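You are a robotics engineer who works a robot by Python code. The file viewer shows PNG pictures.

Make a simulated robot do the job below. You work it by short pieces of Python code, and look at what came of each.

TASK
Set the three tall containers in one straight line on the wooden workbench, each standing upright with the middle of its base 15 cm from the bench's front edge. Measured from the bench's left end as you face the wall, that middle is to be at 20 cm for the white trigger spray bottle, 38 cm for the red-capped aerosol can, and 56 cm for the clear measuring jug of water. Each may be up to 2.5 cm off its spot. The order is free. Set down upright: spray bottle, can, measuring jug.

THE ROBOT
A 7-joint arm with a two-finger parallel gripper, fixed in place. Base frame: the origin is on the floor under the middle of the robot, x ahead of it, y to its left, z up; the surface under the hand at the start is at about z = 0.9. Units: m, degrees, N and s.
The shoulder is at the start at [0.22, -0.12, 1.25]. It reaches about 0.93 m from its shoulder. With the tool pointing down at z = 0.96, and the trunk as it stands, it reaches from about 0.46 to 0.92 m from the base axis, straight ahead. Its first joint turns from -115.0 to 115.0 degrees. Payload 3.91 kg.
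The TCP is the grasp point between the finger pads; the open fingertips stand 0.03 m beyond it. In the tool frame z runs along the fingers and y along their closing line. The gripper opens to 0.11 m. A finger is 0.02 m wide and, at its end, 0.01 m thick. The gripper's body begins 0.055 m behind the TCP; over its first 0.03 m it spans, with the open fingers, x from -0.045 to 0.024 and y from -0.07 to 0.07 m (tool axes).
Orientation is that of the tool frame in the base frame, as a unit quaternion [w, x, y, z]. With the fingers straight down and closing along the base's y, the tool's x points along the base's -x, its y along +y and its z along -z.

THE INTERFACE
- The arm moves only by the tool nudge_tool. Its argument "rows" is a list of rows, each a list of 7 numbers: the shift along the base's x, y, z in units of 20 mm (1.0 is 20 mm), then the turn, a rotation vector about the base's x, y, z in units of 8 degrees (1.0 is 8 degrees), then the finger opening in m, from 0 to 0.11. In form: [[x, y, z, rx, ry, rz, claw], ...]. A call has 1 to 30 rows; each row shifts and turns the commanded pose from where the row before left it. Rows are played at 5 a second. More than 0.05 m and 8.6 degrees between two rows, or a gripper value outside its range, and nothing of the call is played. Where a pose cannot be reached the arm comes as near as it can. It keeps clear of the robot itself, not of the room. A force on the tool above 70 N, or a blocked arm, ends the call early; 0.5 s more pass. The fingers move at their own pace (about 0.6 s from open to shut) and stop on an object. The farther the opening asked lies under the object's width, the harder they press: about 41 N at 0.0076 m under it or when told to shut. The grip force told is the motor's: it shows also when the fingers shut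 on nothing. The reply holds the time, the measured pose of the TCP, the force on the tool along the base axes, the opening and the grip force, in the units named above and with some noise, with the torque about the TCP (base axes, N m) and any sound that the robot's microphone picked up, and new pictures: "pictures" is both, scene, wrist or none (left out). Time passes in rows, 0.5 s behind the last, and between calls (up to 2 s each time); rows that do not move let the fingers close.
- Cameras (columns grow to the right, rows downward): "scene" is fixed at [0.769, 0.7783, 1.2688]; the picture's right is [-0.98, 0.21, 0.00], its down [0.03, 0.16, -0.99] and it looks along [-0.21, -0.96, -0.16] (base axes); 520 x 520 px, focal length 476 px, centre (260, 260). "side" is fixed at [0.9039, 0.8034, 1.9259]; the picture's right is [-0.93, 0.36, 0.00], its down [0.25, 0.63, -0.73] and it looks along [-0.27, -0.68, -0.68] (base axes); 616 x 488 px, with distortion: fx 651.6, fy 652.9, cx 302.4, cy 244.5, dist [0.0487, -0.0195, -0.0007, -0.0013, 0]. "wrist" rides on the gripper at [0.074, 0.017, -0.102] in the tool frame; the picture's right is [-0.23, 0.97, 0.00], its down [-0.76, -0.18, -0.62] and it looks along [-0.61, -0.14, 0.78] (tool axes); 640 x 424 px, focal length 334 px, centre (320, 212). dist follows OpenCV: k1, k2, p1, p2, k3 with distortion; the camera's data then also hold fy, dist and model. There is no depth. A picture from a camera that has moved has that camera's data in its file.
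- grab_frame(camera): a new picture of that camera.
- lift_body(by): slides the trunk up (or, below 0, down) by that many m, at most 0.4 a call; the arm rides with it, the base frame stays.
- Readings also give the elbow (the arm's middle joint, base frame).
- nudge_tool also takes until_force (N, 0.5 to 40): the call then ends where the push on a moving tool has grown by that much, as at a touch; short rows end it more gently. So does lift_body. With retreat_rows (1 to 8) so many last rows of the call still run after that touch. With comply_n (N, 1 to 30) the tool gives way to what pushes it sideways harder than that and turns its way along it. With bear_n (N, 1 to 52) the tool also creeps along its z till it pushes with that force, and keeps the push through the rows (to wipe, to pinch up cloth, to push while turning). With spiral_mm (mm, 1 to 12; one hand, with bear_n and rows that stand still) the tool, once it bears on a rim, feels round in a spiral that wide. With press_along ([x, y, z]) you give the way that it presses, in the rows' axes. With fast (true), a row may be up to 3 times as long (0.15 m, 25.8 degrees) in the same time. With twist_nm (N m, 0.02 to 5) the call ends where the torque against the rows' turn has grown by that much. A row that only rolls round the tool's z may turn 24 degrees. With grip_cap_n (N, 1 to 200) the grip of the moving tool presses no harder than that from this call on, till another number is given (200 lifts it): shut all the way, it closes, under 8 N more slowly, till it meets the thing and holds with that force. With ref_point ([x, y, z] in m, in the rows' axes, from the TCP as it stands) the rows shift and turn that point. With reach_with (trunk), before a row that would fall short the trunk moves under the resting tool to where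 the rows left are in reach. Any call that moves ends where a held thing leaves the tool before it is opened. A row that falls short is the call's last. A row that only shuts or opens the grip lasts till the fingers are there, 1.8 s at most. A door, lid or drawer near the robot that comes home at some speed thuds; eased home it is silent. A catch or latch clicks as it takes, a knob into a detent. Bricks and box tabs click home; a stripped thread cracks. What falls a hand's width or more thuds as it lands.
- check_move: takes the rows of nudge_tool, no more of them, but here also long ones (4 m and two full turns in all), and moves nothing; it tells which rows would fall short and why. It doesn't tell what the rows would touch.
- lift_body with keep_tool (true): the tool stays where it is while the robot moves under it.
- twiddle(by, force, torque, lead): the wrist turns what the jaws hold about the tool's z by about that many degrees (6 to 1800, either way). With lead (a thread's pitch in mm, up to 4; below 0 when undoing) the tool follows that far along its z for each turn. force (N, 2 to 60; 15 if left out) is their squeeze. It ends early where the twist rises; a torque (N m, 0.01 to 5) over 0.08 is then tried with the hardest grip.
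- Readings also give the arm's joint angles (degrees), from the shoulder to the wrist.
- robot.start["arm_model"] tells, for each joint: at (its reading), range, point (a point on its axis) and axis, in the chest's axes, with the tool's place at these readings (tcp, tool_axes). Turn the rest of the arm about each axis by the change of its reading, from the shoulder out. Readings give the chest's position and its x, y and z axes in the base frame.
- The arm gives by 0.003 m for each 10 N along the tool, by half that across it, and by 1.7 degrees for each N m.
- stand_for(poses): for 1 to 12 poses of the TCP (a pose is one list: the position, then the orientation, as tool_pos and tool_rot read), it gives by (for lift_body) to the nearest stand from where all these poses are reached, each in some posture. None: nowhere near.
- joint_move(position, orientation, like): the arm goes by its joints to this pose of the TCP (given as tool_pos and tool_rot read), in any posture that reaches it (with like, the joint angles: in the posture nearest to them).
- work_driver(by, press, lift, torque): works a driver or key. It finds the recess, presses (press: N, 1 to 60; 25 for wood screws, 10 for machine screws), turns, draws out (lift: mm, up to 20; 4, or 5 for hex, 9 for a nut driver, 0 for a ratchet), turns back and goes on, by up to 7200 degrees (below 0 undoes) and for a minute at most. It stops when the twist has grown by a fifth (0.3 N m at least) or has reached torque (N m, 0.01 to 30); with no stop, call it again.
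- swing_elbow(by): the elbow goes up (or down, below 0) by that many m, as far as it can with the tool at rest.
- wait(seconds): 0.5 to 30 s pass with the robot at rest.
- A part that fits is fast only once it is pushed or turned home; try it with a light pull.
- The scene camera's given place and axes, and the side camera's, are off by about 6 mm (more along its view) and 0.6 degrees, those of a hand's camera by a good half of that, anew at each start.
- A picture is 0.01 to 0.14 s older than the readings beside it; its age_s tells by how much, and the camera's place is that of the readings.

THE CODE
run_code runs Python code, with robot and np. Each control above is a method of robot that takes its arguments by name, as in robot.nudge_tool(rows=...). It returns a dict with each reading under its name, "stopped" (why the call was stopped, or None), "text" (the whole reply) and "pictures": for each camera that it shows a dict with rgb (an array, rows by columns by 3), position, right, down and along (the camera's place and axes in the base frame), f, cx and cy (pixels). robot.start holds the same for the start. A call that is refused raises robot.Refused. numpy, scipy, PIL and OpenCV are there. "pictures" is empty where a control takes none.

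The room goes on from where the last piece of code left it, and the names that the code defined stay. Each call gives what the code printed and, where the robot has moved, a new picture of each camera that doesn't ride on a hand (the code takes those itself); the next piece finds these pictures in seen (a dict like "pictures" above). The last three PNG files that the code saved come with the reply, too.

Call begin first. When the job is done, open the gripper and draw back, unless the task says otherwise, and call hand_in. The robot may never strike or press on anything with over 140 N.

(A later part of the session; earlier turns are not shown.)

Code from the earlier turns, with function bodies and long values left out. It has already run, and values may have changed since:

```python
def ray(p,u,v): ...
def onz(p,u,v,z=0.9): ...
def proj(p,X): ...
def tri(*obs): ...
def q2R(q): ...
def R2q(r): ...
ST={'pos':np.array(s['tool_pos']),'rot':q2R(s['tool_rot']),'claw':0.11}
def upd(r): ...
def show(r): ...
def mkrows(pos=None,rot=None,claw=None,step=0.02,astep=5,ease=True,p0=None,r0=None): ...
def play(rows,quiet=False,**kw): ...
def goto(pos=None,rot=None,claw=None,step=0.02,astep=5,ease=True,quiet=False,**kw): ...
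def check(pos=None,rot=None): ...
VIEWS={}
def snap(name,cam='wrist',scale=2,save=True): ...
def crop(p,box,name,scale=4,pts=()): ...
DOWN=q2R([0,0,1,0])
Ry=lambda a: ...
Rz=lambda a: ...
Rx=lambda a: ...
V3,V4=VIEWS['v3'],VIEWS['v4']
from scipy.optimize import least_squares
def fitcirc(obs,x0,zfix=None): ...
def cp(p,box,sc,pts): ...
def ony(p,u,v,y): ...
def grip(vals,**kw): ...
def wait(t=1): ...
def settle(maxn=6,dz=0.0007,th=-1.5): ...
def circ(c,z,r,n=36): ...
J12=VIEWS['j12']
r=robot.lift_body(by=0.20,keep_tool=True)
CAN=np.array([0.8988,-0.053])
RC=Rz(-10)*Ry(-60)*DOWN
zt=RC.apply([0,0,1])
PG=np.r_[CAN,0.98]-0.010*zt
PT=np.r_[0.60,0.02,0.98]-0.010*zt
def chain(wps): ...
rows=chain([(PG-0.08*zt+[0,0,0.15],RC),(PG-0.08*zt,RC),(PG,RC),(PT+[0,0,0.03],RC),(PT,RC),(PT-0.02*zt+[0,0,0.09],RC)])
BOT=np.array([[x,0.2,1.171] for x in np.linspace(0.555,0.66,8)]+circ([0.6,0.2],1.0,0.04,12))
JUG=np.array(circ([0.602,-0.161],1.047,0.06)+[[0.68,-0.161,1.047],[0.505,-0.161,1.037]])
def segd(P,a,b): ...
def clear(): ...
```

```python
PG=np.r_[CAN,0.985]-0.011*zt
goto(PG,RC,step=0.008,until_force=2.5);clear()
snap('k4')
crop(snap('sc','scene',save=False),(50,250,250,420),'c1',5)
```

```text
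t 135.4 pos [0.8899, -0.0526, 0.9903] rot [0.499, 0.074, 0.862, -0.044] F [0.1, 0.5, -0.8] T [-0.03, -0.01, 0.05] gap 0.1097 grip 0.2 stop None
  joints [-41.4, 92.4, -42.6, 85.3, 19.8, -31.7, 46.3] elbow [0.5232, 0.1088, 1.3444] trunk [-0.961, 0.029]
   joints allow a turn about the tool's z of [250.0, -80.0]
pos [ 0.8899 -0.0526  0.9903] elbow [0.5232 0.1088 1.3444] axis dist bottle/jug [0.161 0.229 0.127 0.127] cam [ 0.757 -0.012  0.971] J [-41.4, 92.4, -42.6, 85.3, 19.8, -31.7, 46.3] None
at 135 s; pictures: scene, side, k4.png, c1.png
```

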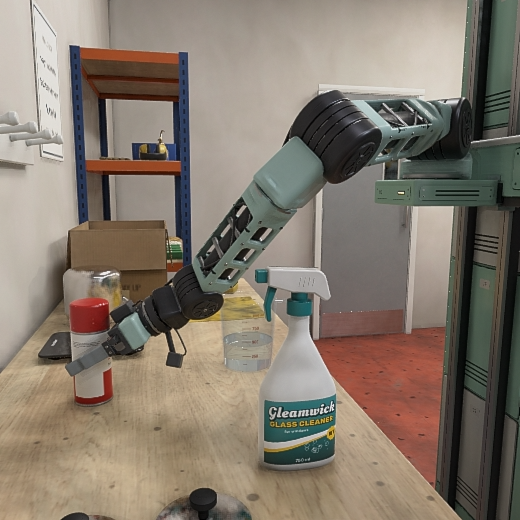

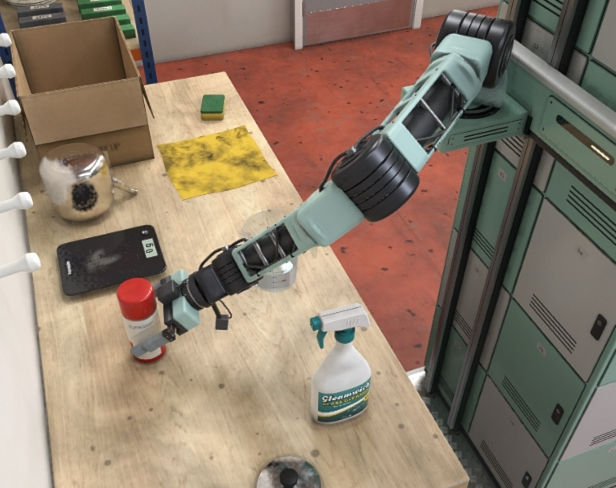

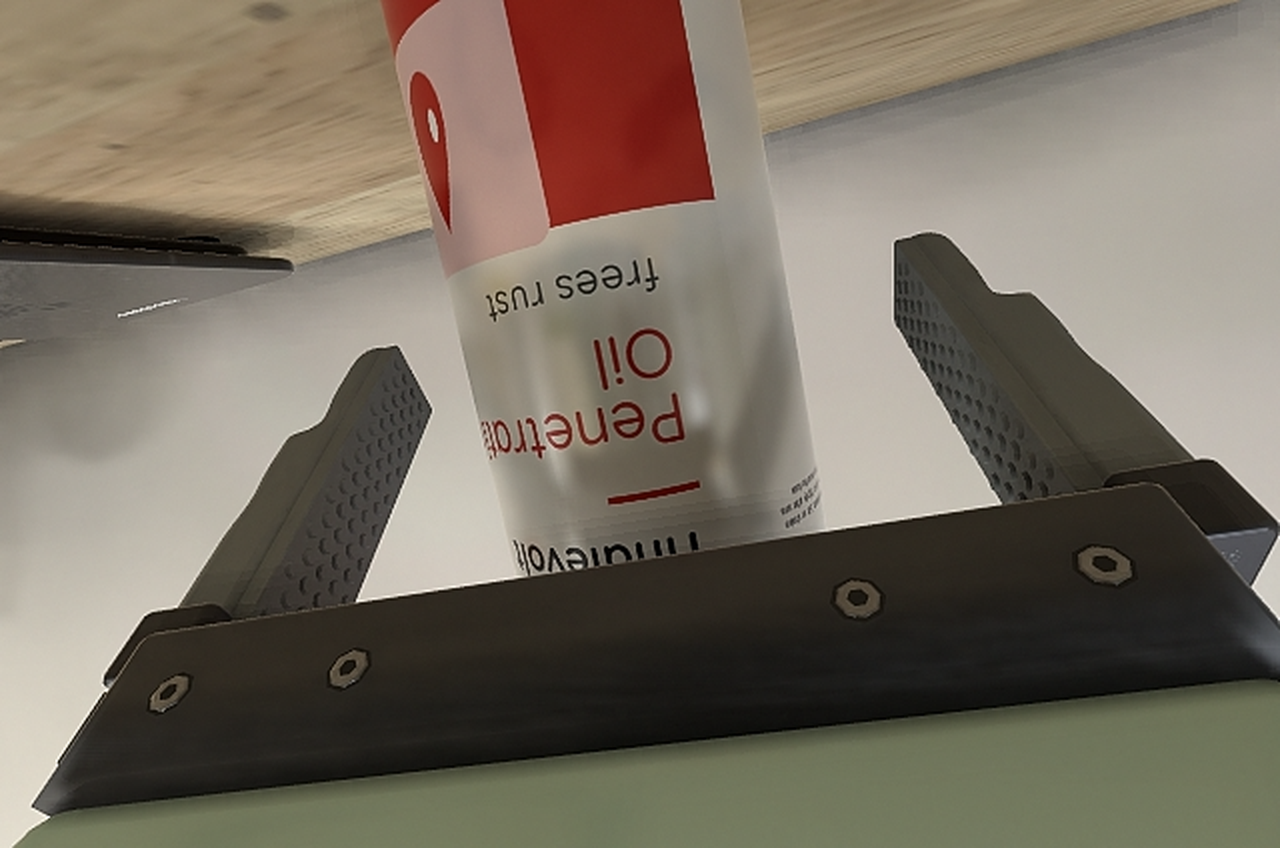

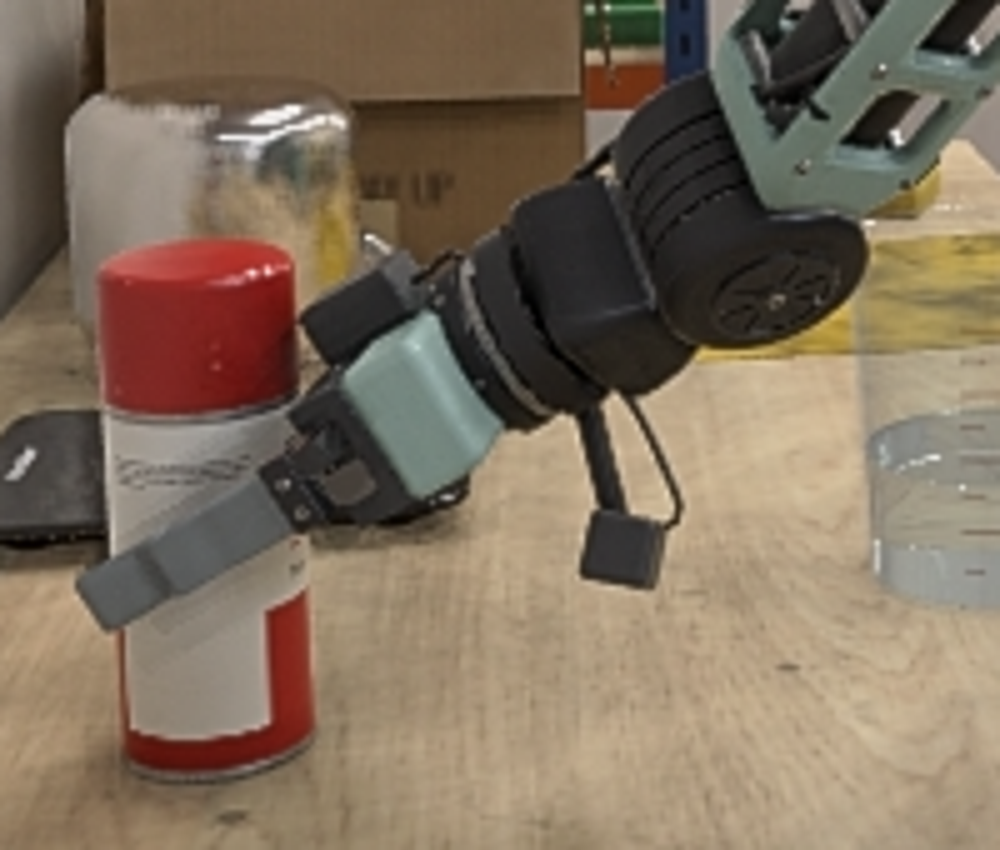

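```python
K4=VIEWS['k4']
def silfit(obs,x0):
    def f(x):
        out=[]
        for p,u,v in obs:
            o,d=ray(p,u,v);n=np.array([-d[1],d[0]])/np.linalg.norm(d[:2]);out.append(abs((x[:2]-o[:2])@n)-x[2])
        return out
    r=least_squares(f,x0);return r.x,np.abs(r.fun).max()
K3=VIEWS['k3'];K1=VIEWS['k1']
obs=[(K4,u/2,v/2) for u,v in [(385,10),(446,280),(520,555),(742,10),(785,270),(824,515)]]+cp(K3,(120,0),3,[(352,10),(408,260),(480,600),(700,10),(745,260),(793,545)])
print(silfit(obs,[0.899,-0.053,0.031]))
cf=silfit(obs+[(V3,130+500/5,80+840/5),(V3,130+735/5,80+835/5)],[0.899,-0.053,0.031]);print(cf)
yt=RC.apply([0,1,0]);lat=(np.r_[cf[0][:2],0]-ST['pos']*[1,1,0])@yt;print('lateral',lat)
goto(ST['pos']-0.002*zt+np.clip(lat,-0.003,0.003)*yt,RC,quiet=True)
grip([0.095,0.082,0.073,0.068,0.064,0.060,0.055,0.05,0.045,0.045,0.045,0.045],grip_cap_n=32)
GC=ST['pos'].copy()
if 0.056<ST['last']['finger_gap']<0.068:
    goto(GC+[0,0,0.03],RC,step=0.006);wait(1)
snap('k5')
crop(snap('sc','scene',save=False),(50,250,250,420),'c1',5)
```

```text
(array([ 0.8985, -0.0533,  0.0321]), np.float64(0.0011233223409952663))
(array([ 0.8999, -0.0537,  0.0323]), np.float64(0.0009544345652438904))
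lateral 0.0006193041702963394
t 139.7 pos [0.8883, -0.0504, 0.9903] rot [0.497, 0.08, 0.863, -0.041] F [0.5, 0.2, 0.2] T [0.02, 0.01, 0.0] gap 0.0653 grip 31.9 stop None
  joints [-41.4, 91.9, -42.1, 85.4, 19.9, -31.3, 46.5] elbow [0.5237, 0.1103, 1.3428] trunk [-0.961, 0.029]
   mean force [0.02, -0.05, 0.0]
   joints allow a turn about the tool's z of [250.0, -80.0]
t 141.8 pos [0.8885, -0.0496, 1.0226] rot [0.499, 0.074, 0.863, -0.044] F [0.2, 0.8, -2.5] T [0.02, 0.01, 0.05] gap 0.0653 grip 31.8 stop None
  joints [-42.0, 88.1, -42.7, 89.3, 16.7, -32.0, 47.2] elbow [0.5225, 0.119, 1.37] trunk [-0.961, 0.029]
   joints allow a turn about the tool's z of [250.0, -100.0]
t 142.8 pos [0.8884, -0.0497, 1.0225] rot [0.499, 0.074, 0.863, -0.044] F [-0.9, -1.0, -2.7] T [0.02, 0.04, 0.0] gap 0.0653 grip 32.4 stop None
  joints [-42.0, 88.1, -42.7, 89.3, 16.7, -32.0, 47.2] elbow [0.5225, 0.119, 1.37] trunk [-0.961, 0.029]
   mean force [0.18, 0.02, -3.48]
at 143 s; pictures: scene, side, k5.png, c1.png
```

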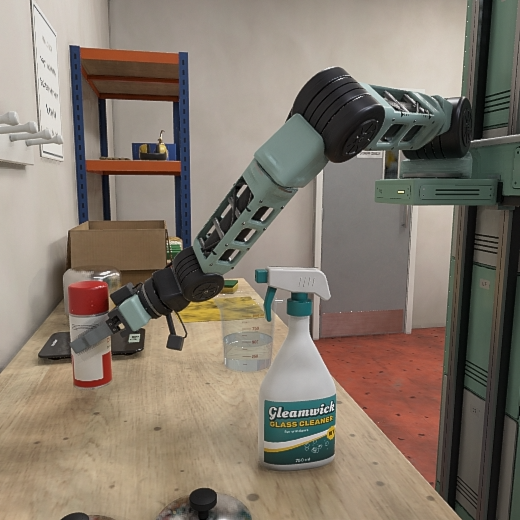

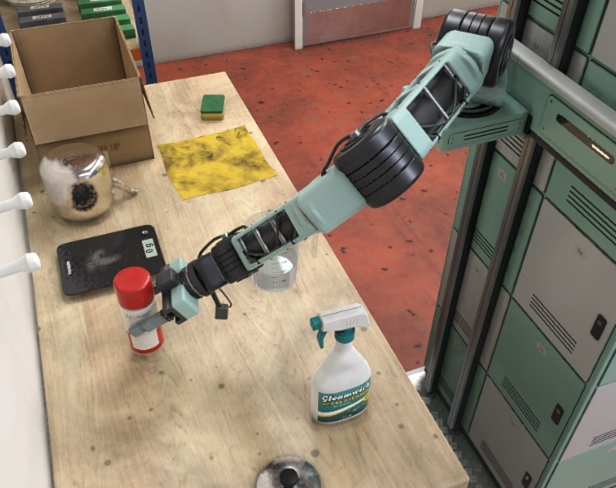

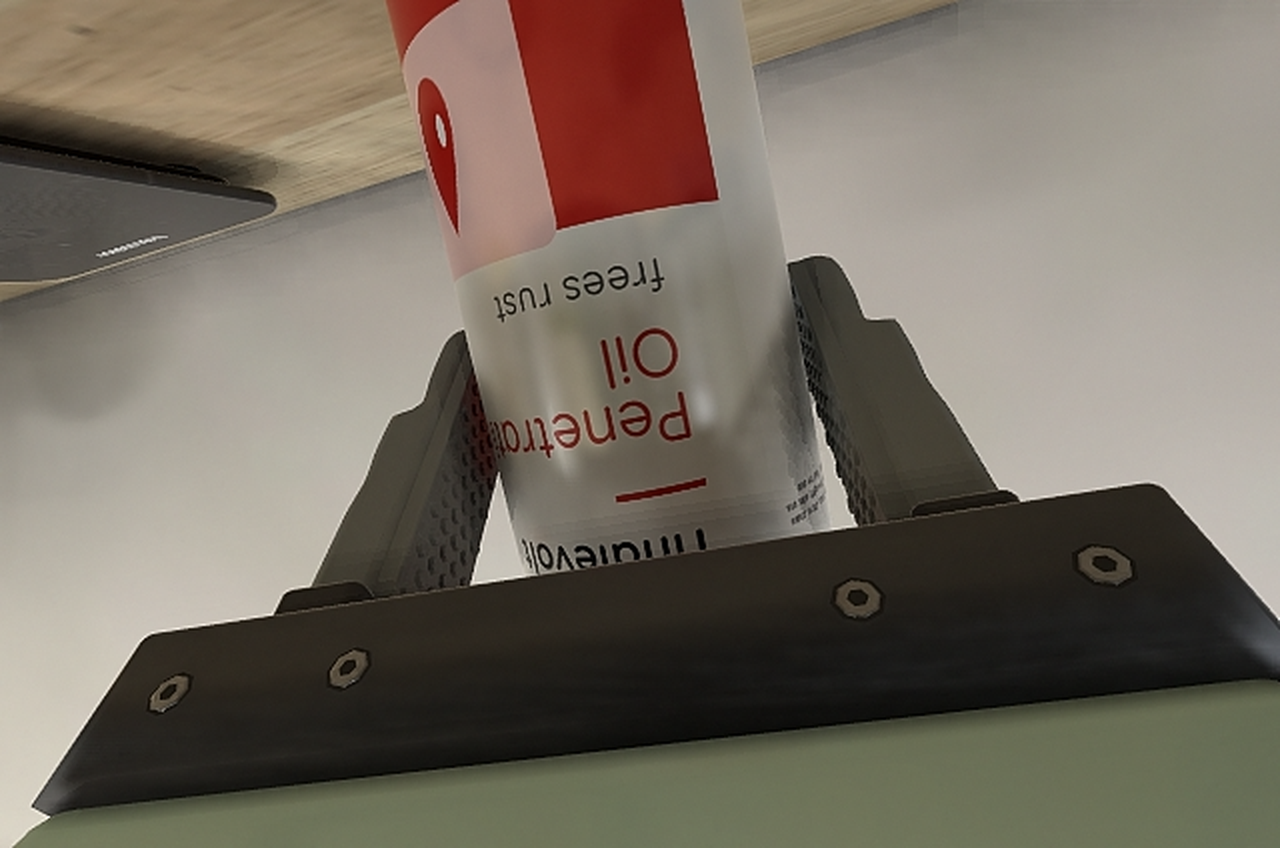

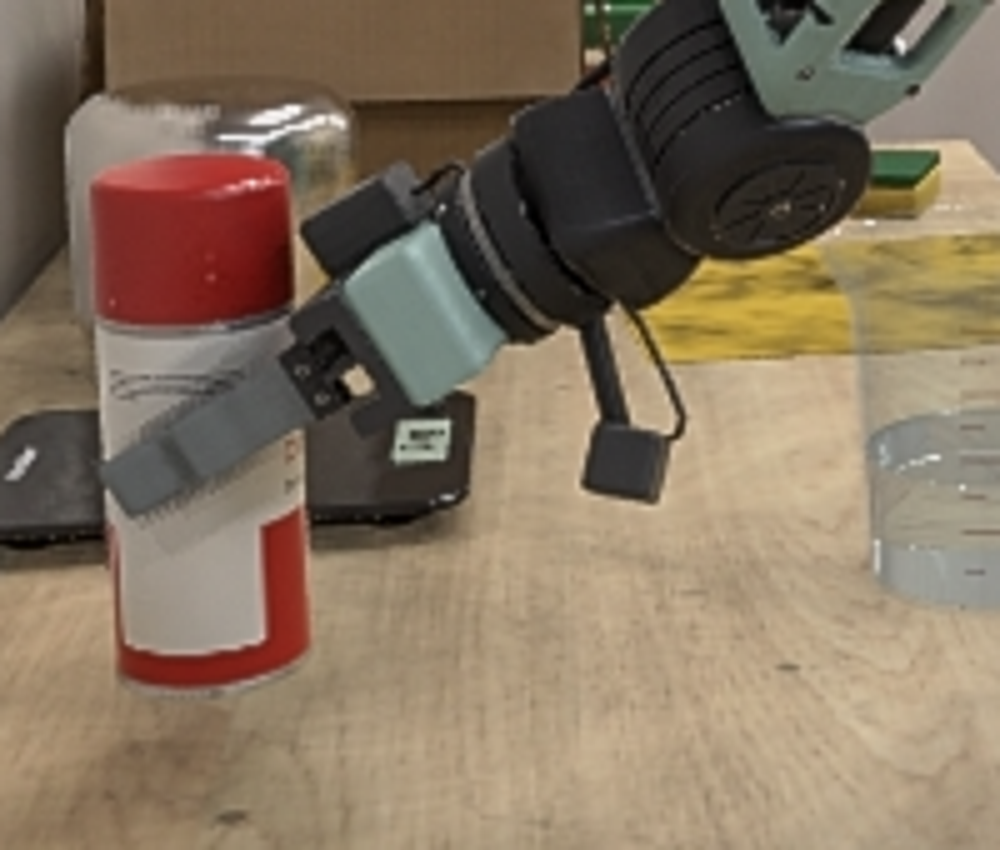

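```python
TC=np.array([0.60-0.0115,0.02+0.002,GC[2]])
A=GC+[0,0,0.03];B=TC+[0,0,0.03]
print(robot.check_move(rows=chain([(B,RC),(TC-[0,0,0.005],RC)]))['text'])
for f in (0.2,0.4,0.6,0.8,1.0):
    r=goto(A+(B-A)*f,RC,step=0.012,quiet=True)
    if clear()<0.11 or r['stopped']: break
show(r)
snap('k6')
```

```text
every row is in reach
pos [ 0.8282 -0.0356  1.0182] elbow [0.491  0.1533 1.3752] axis dist bottle/jug [0.148 0.211 0.127 0.124] cam [0.695 0.005 0.999] J [-49.0, 85.8, -41.6, 101.8, 19.1, -38.1, 48.7] None
pos [ 0.7684 -0.0219  1.0213] elbow [0.4617 0.1819 1.3876] axis dist bottle/jug [0.135 0.19  0.135 0.115] cam [0.636 0.019 1.003] J [-55.2, 84.2, -39.2, 111.7, 23.8, -42.8, 48.8] None
pos [ 0.7081 -0.0065  1.02  ] elbow [0.4193 0.2084 1.3861] axis dist bottle/jug [0.134 0.168 0.158 0.112] cam [0.576 0.035 1.001] J [-62.1, 84.9, -36.2, 119.3, 29.5, -46.7, 50.4] None
pos [0.6486 0.0083 1.0203] elbow [0.3807 0.2294 1.3893] axis dist bottle/jug [0.154 0.151 0.193 0.116] cam [0.516 0.048 1.001] J [-68.6, 84.6, -31.9, 126.0, 36.2, -50.3, 50.6] None
pos [0.5887 0.0202 1.0207] elbow [0.3291 0.2481 1.39  ] axis dist bottle/jug [0.191 0.142 0.236 0.125] cam [0.456 0.061 1.003] J [-75.9, 84.7, -27.1, 131.2, 43.2, -51.4, 52.1] None
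t 153.5 pos [0.5887, 0.0202, 1.0207] rot [0.496, 0.075, 0.864, -0.044] F [0.7, -0.5, -3.5] T [0.01, 0.04, 0.03] gap 0.0653 grip 32.1 stop None
  joints [-75.9, 84.7, -27.1, 131.2, 43.2, -51.4, 52.1] elbow [0.3291, 0.2481, 1.39] trunk [-0.96, 0.03]
   joints allow a turn about the tool's z of [230.0, -70.0]
at 153 s; pictures: scene, side, k6.png
```

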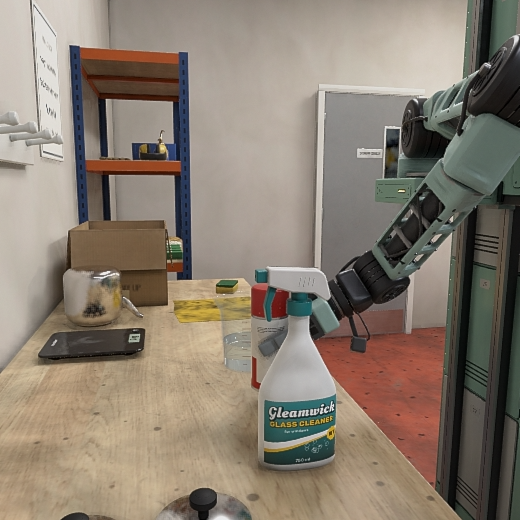

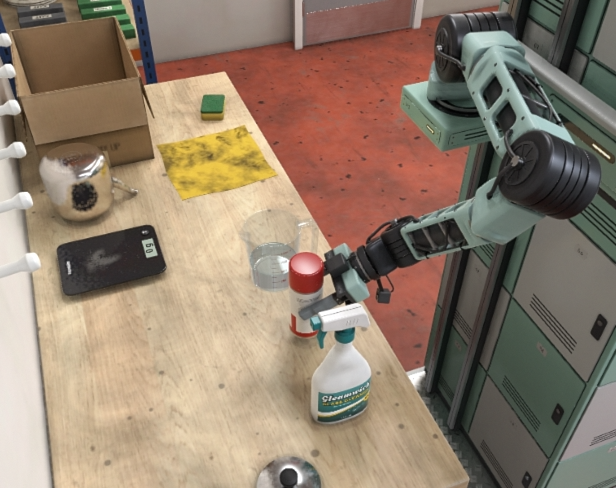

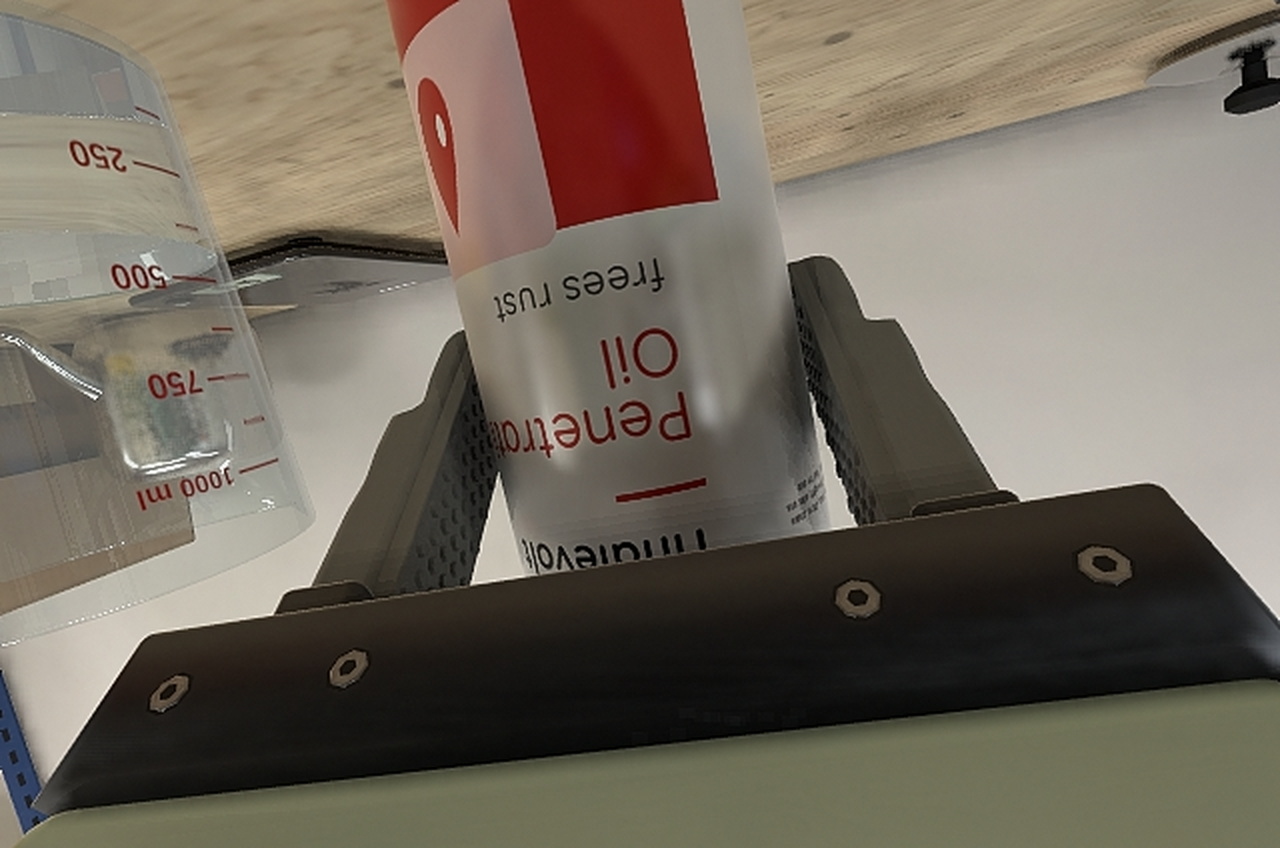

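```python
goto(TC+[0,0,0.008],RC,step=0.005)
r=goto(TC+[0,0,-0.004],RC,step=0.001,ease=False,until_force=3)
r=wait(0.5)
if r['mean force'][2]<-1.0: print(settle(th=-1.0))
clear()
snap('k7')
```

```text
t 155.3 pos [0.5884, 0.0231, 0.9969] rot [0.497, 0.076, 0.863, -0.045] F [-1.0, 0.0, -2.9] T [0.0, 0.04, -0.02] gap 0.0653 grip 32.2 stop None
  joints [-75.6, 87.8, -25.9, 127.8, 45.4, -51.2, 51.5] elbow [0.3301, 0.2478, 1.3712] trunk [-0.964, 0.026]
   joints allow a turn about the tool's z of [220.0, -70.0]
t 157.8 pos [0.5883, 0.0216, 0.9902] rot [0.5, 0.075, 0.862, -0.04] F [0.6, -0.2, -0.6] T [-0.01, 0.04, 0.01] gap 0.0653 grip 32.3 stop stopped in row 10: the force on the tool changed by as much as was asked; the commanded pose now lies on the row's line, as far along as the tool got
  joints [-75.5, 89.0, -25.4, 126.8, 46.2, -51.9, 51.8] elbow [0.3327, 0.247, 1.361] trunk [-0.964, 0.026]
   joints allow a turn about the tool's z of [220.0, -70.0]
   stopped in row 10 the force on the tool changed by as much as was asked; the commanded pose now lies on the row's line, as far along as the tool got
t 158.3 pos [0.5883, 0.0216, 0.9902] rot [0.5, 0.075, 0.862, -0.04] F [1.3, -1.0, -2.0] T [-0.03, -0.02, 0.01] gap 0.0653 grip 32.2 stop None
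  joints [-75.5, 89.0, -25.4, 126.8, 46.2, -51.9, 51.8] elbow [0.3327, 0.247, 1.361] trunk [-0.964, 0.026]
   mean force [0.41, -0.33, -1.31]
[0.5883, 0.0216, 0.9901] [0.76, -0.27, -1.55] [0.01, 0.0, 0.03]
[0.5882, 0.0213, 0.9901] [1.34, 1.22, 2.45] [0.04, 0.03, -0.01]
True
pos [0.5882 0.0213 0.9901] elbow [0.3327 0.247  1.361 ] axis dist bottle/jug [0.189 0.139 0.229 0.136] cam [0.456 0.062 0.971] J [-75.4, 89.1, -25.4, 126.9, 46.1, -52.1, 52.0] None
at 161 s; pictures: scene, side, k7.png
```

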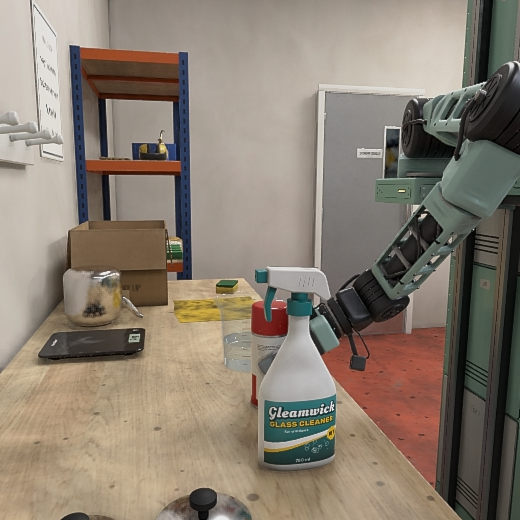

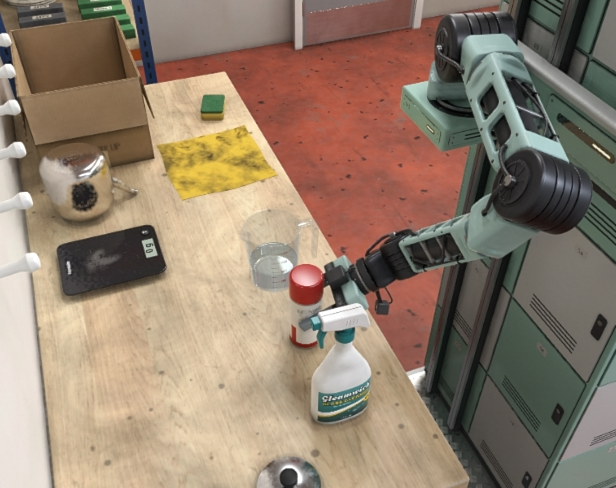

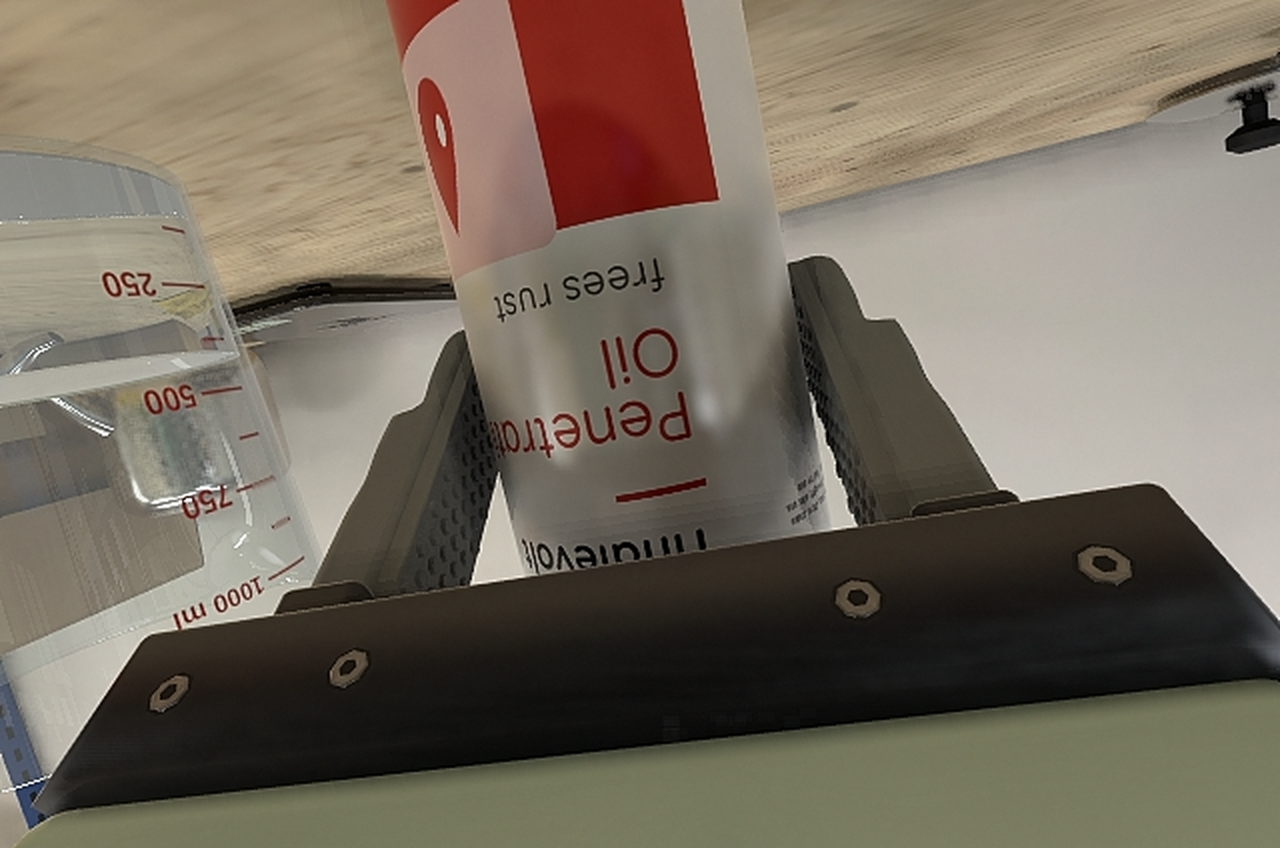

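```python
grip([0.055,0.060,0.064,0.068,0.074,0.085,0.10,0.11,0.11])
P1=ST['pos']-0.035*zt
RC2=Rz(-10)*Ry(-45)*DOWN
wps=[(P1,RC),(P1+[0,0,0.06],RC),(P1+[0,0,0.14],RC2),(np.array([0.60,0.0,1.28]),Rz(-10)*Ry(-30)*DOWN)]
print(robot.check_move(rows=chain(wps))['text'])
goto(P1,RC,step=0.006,until_force=3);clear()
snap('k8')
```

```text
t 164.6 pos [0.588, 0.0211, 0.9899] rot [0.499, 0.075, 0.863, -0.04] F [-0.7, -0.3, 0.1] T [-0.03, 0.0, -0.03] gap 0.1104 grip 0.2 stop None
  joints [-75.4, 89.0, -25.3, 126.8, 46.2, -51.9, 51.7] elbow [0.3327, 0.247, 1.361] trunk [-0.964, 0.026]
   mean force [0.0, -0.03, -0.52]
   joints allow a turn about the tool's z of [220.0, -70.0]
would fall short: row 5, 6 (row 5: joint 4 at its end (1 is at the shoulder); short by 0.011 m and 2.0 degrees; another posture of the arm reaches the last pose; with reach_with the robot looks for a place from which the rows are in reach)
t 167.1 pos [0.5579, 0.0276, 1.0064] rot [0.498, 0.077, 0.863, -0.046] F [0.5, -0.1, 0.0] T [0.01, -0.01, -0.02] gap 0.1104 grip 0.0 stop None
  joints [-78.8, 86.2, -23.1, 131.0, 49.9, -51.9, 50.8] elbow [0.307, 0.2511, 1.381] trunk [-0.964, 0.026]
   joints allow a turn about the tool's z of [190.0, -60.0]
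pos [0.5579 0.0276 1.0064] elbow [0.307  0.2511 1.381 ] axis dist bottle/jug [0.212 0.139 0.258 0.14 ] cam [0.425 0.069 0.988] J [-78.8, 86.2, -23.1, 131.0, 49.9, -51.9, 50.8] None
at 167 s; pictures: scene, side, k8.png
```

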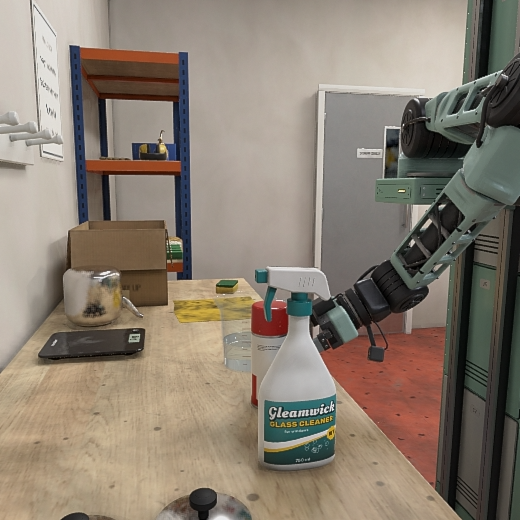

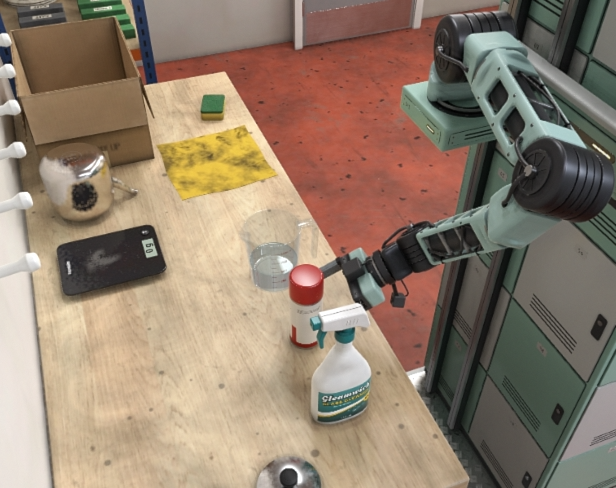

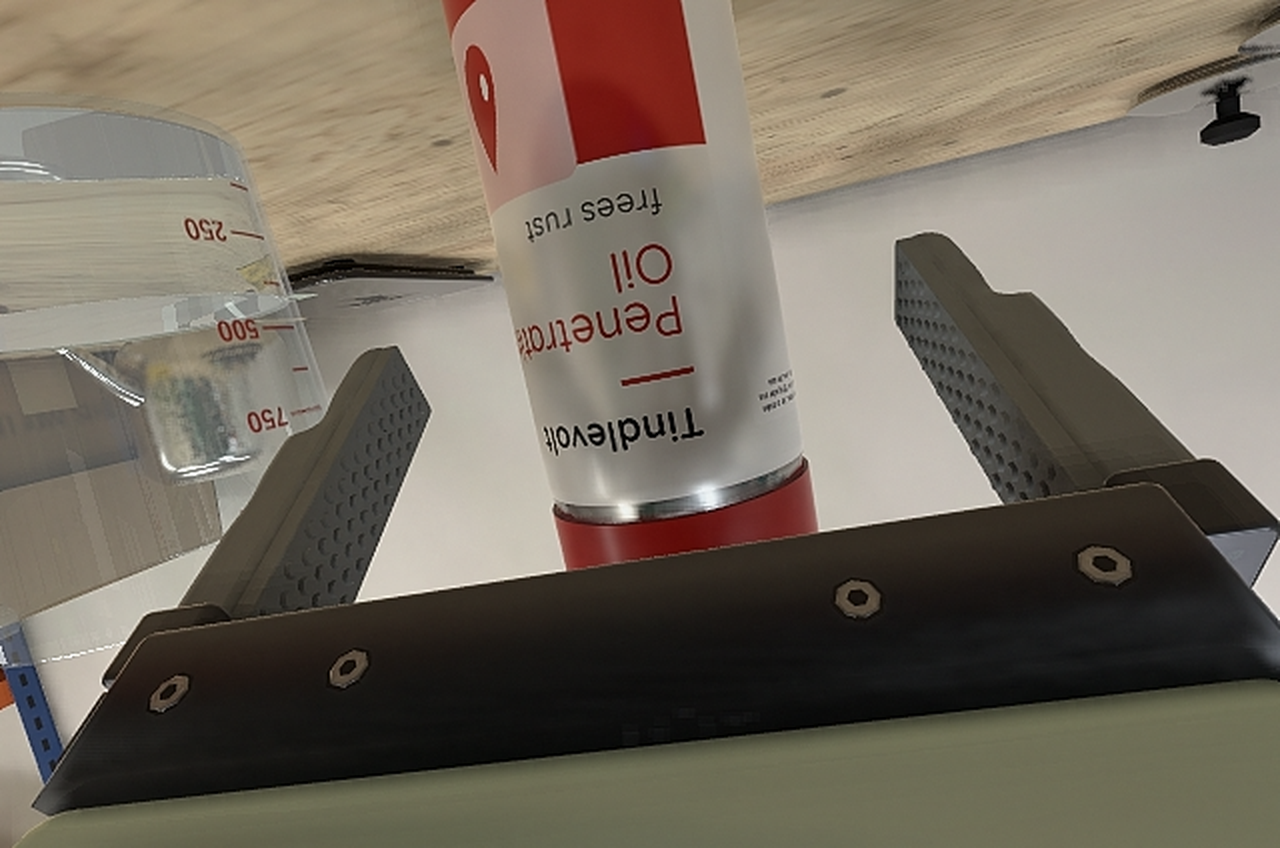

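```python
RP=lambda a:Rz(-10)*Ry(-a)*DOWN
wps=[(np.array([0.56,0.027,1.07]),RP(58)),(np.array([0.58,0.024,1.125]),RP(50)),(np.array([0.62,0.015,1.18]),RP(42)),(np.array([0.68,0.0,1.27]),RP(30))]
t=robot.check_move(rows=chain(wps))['text'];print(t)
if 'every row' in t:
    for p_,r_ in wps:
        r=goto(p_,r_,step=0.012,astep=3,quiet=True)
        if clear()<0.11 or r['stopped']: break
    show(r)
```

```text
every row is in reach
pos [0.5597 0.0275 1.0717] elbow [0.3099 0.2462 1.4538] axis dist bottle/jug [0.217 0.156 0.28  0.136] cam [0.426 0.068 1.058] J [-78.5, 74.2, -27.3, 140.6, 42.0, -50.8, 50.3] None
pos [0.5802 0.0244 1.1238] elbow [0.3446 0.1997 1.5492] axis dist bottle/jug [0.214 0.169 0.3   0.148] cam [0.446 0.065 1.129] J [-72.2, 59.2, -32.6, 144.4, 27.4, -43.3, 45.3] None
pos [0.6209 0.0145 1.1796] elbow [0.364  0.1268 1.6363] axis dist bottle/jug [0.239 0.185 0.332 0.177] cam [0.489 0.055 1.204] J [-64.8, 43.7, -38.2, 141.5, 14.0, -27.7, 37.6] None
pos [ 0.6798 -0.002   1.2704] elbow [0.3598 0.0234 1.7106] axis dist bottle/jug [0.333 0.226 0.418 0.252] cam [0.556 0.037 1.324] J [-51.7, 26.4, -36.6, 127.4, 2.2, 4.8, 29.4] None
t 176.4 pos [0.6798, -0.002, 1.2704] rot [0.256, 0.083, 0.963, -0.023] F [0.0, -0.5, 0.2] T [0.0, -0.01, -0.01] gap 0.1104 grip 0.0 stop None
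  joints [-51.7, 26.4, -36.6, 127.4, 2.2, 4.8, 29.4] elbow [0.3598, 0.0234, 1.7106] trunk [-0.957, 0.033]
   joints allow a turn about the tool's z of [210.0, -270.0]
at 176 s; pictures: scene, side
```

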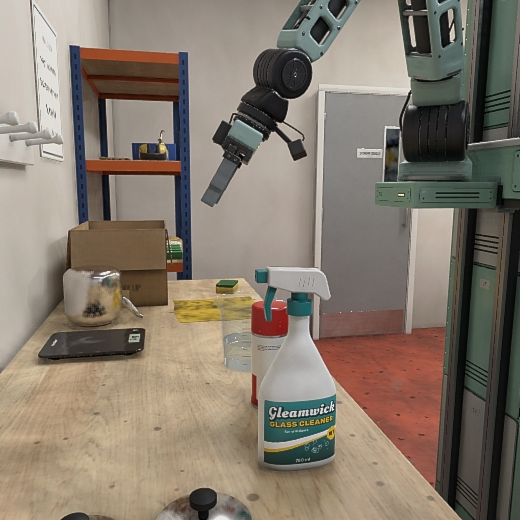

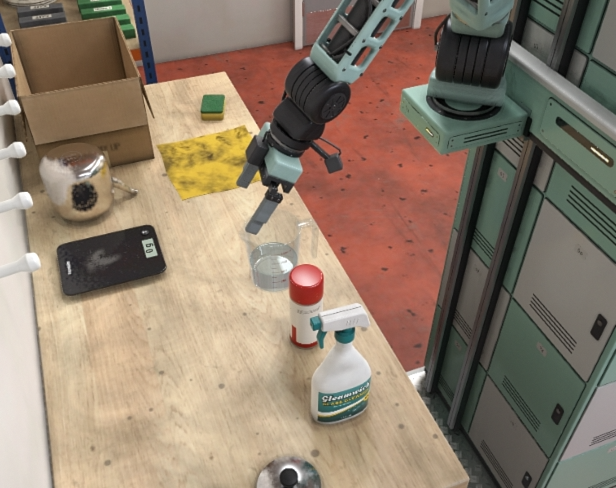

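```python
goto([0.66,0.0,1.37],DOWN,step=0.02,astep=4,quiet=True)
goto([0.60,0.12,1.38],Ry(22)*DOWN,step=0.02,astep=4)
F1=snap('f1',save=False)
goto([0.60,-0.06,1.38],Ry(22)*DOWN,step=0.02,astep=4)
F2=snap('f2',save=False)
edge=[[0.45,y,0.9] for y in np.arange(-0.5,0.401,0.02)]+[[x,0.4,0.9] for x in np.arange(0.45,0.9,0.02)]
pts=edge+circ([0.6,0.02],0.9,0.0325)+circ([0.6,0.02],1.075,0.032)+circ([0.6,-0.16],0.918,0.04)+circ([0.6,-0.16],1.045,0.059)+circ([0.6,0.2],1.127,0.0168,12)+[[x,0.2,1.171] for x in np.linspace(0.576,0.641,6)]
crop(F1,(0,0,640,320),'f1',2,pts);crop(F2,(0,0,640,320),'f2',2,pts)
```

```text
t 181.3 pos [0.6008, 0.1204, 1.38] rot [-0.19, -0.001, 0.982, 0.0] F [-0.1, 0.1, -0.3] T [0.0, 0.0, 0.0] gap 0.1104 grip 0.0 stop None
  joints [-38.7, 27.0, -14.9, 93.8, 15.7, 80.9, 18.7] elbow [0.3859, -0.0003, 1.7055] trunk [-0.957, 0.033]
   joints allow a turn about the tool's z of [190.0, -260.0]
t 184.2 pos [0.6012, -0.0601, 1.3799] rot [-0.19, -0.001, 0.982, 0.001] F [0.8, 0.1, -0.9] T [-0.03, -0.01, -0.01] gap 0.1104 grip 0.0 stop None
  joints [-24.0, 19.9, -20.5, 105.8, 8.4, 77.7, -0.2] elbow [0.3771, -0.0649, 1.7297] trunk [-0.957, 0.033]
   joints allow a turn about the tool's z of [230.0, -180.0]
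at 184 s; pictures: scene, side, f1.png, f2.png
```

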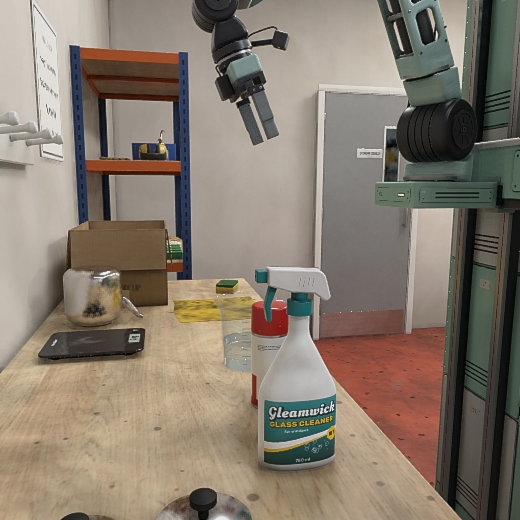

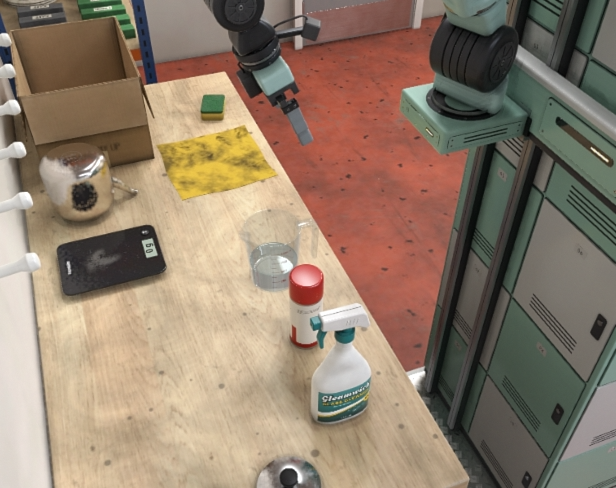

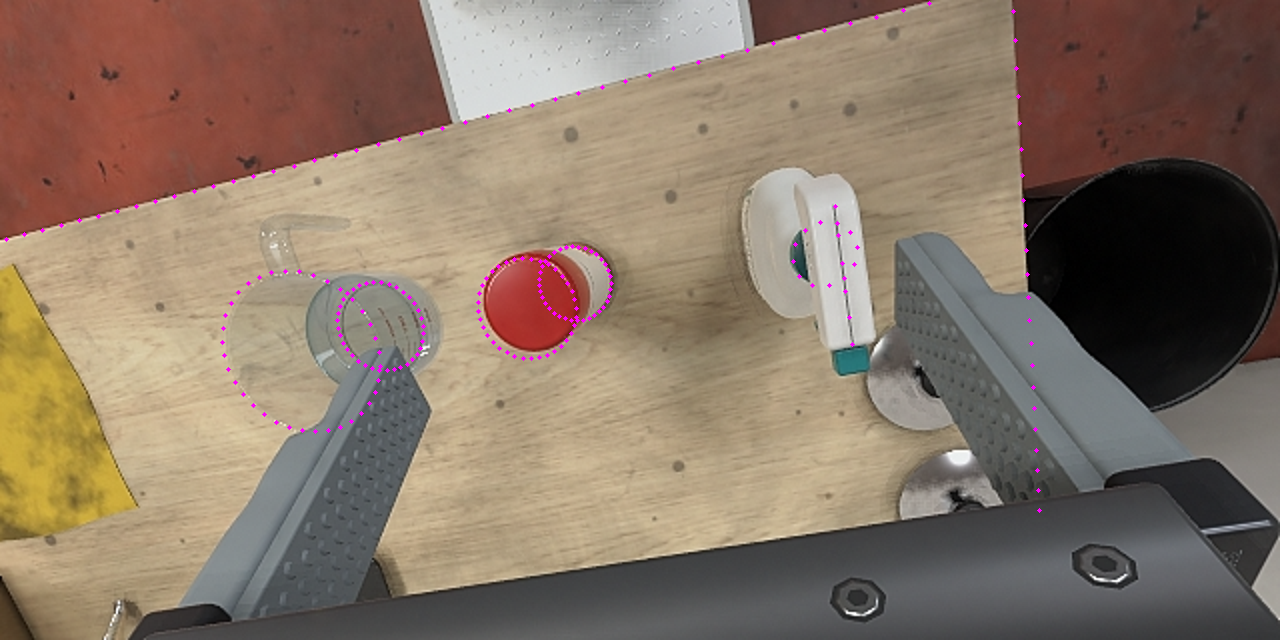

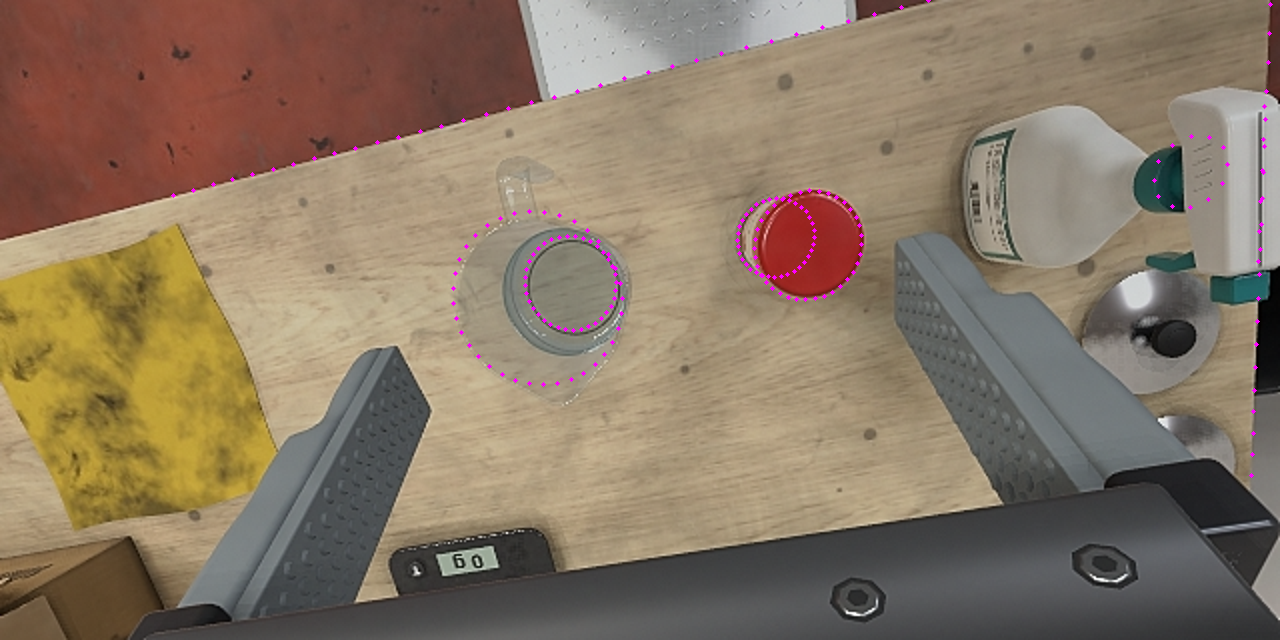

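```python
goto([0.58,-0.30,1.38],DOWN,step=0.025,astep=4,quiet=True)
wait(4)
a=snap('si','side',save=False)
crop(a,(200,170,420,440),'c1',4)
```

```text
t 191.8 pos [0.5788, -0.3005, 1.3789] rot [-0.002, -0.001, 1.0, -0.001] F [-0.7, 0.5, -0.9] T [0.02, 0.0, 0.02] gap 0.1104 grip 0.0 stop None
  joints [-0.6, 11.5, -30.4, 115.5, 6.8, 54.9, -33.4] elbow [0.3281, -0.1369, 1.7491] trunk [-0.957, 0.033]
   mean force [0.1, -0.25, 0.11]
at 192 s; pictures: scene, side, c1.png
```

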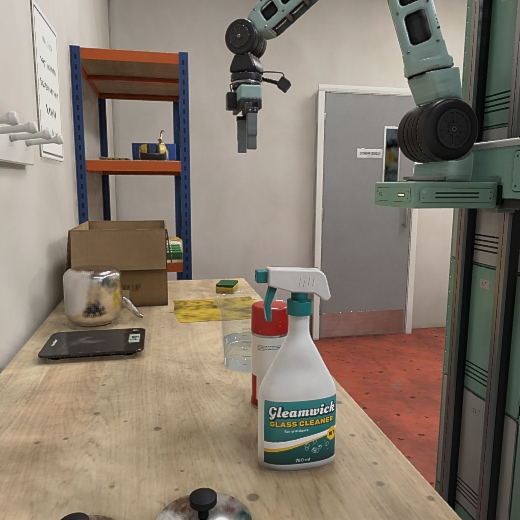

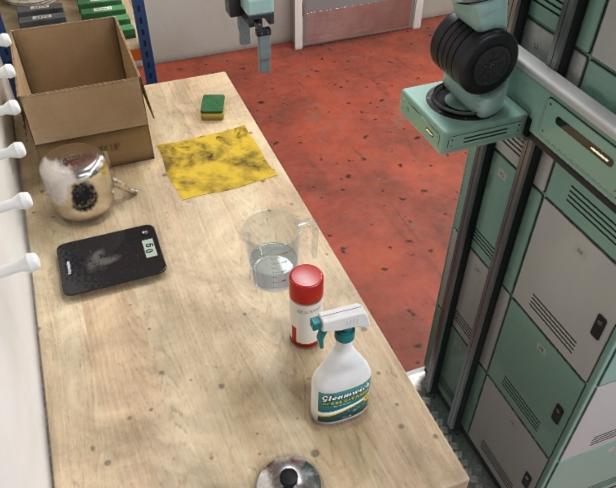

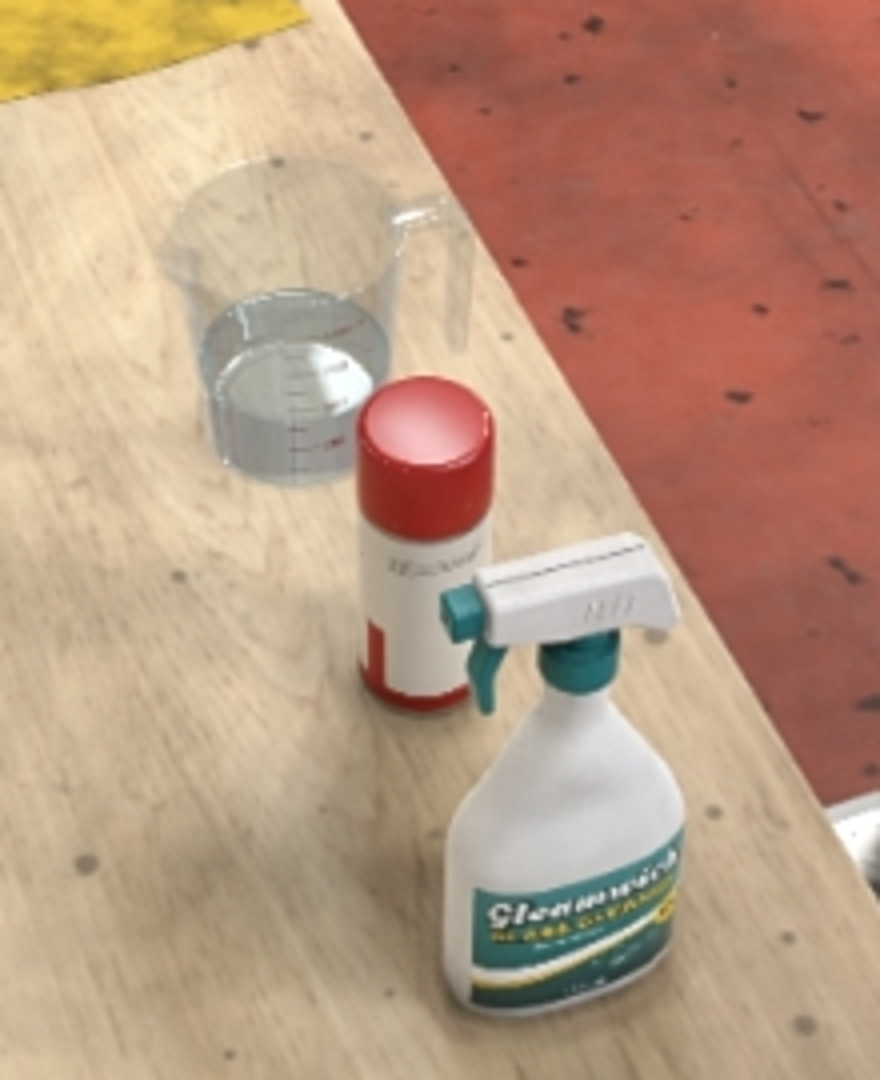

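Request:
hand_in()

```text
Handed in.
```

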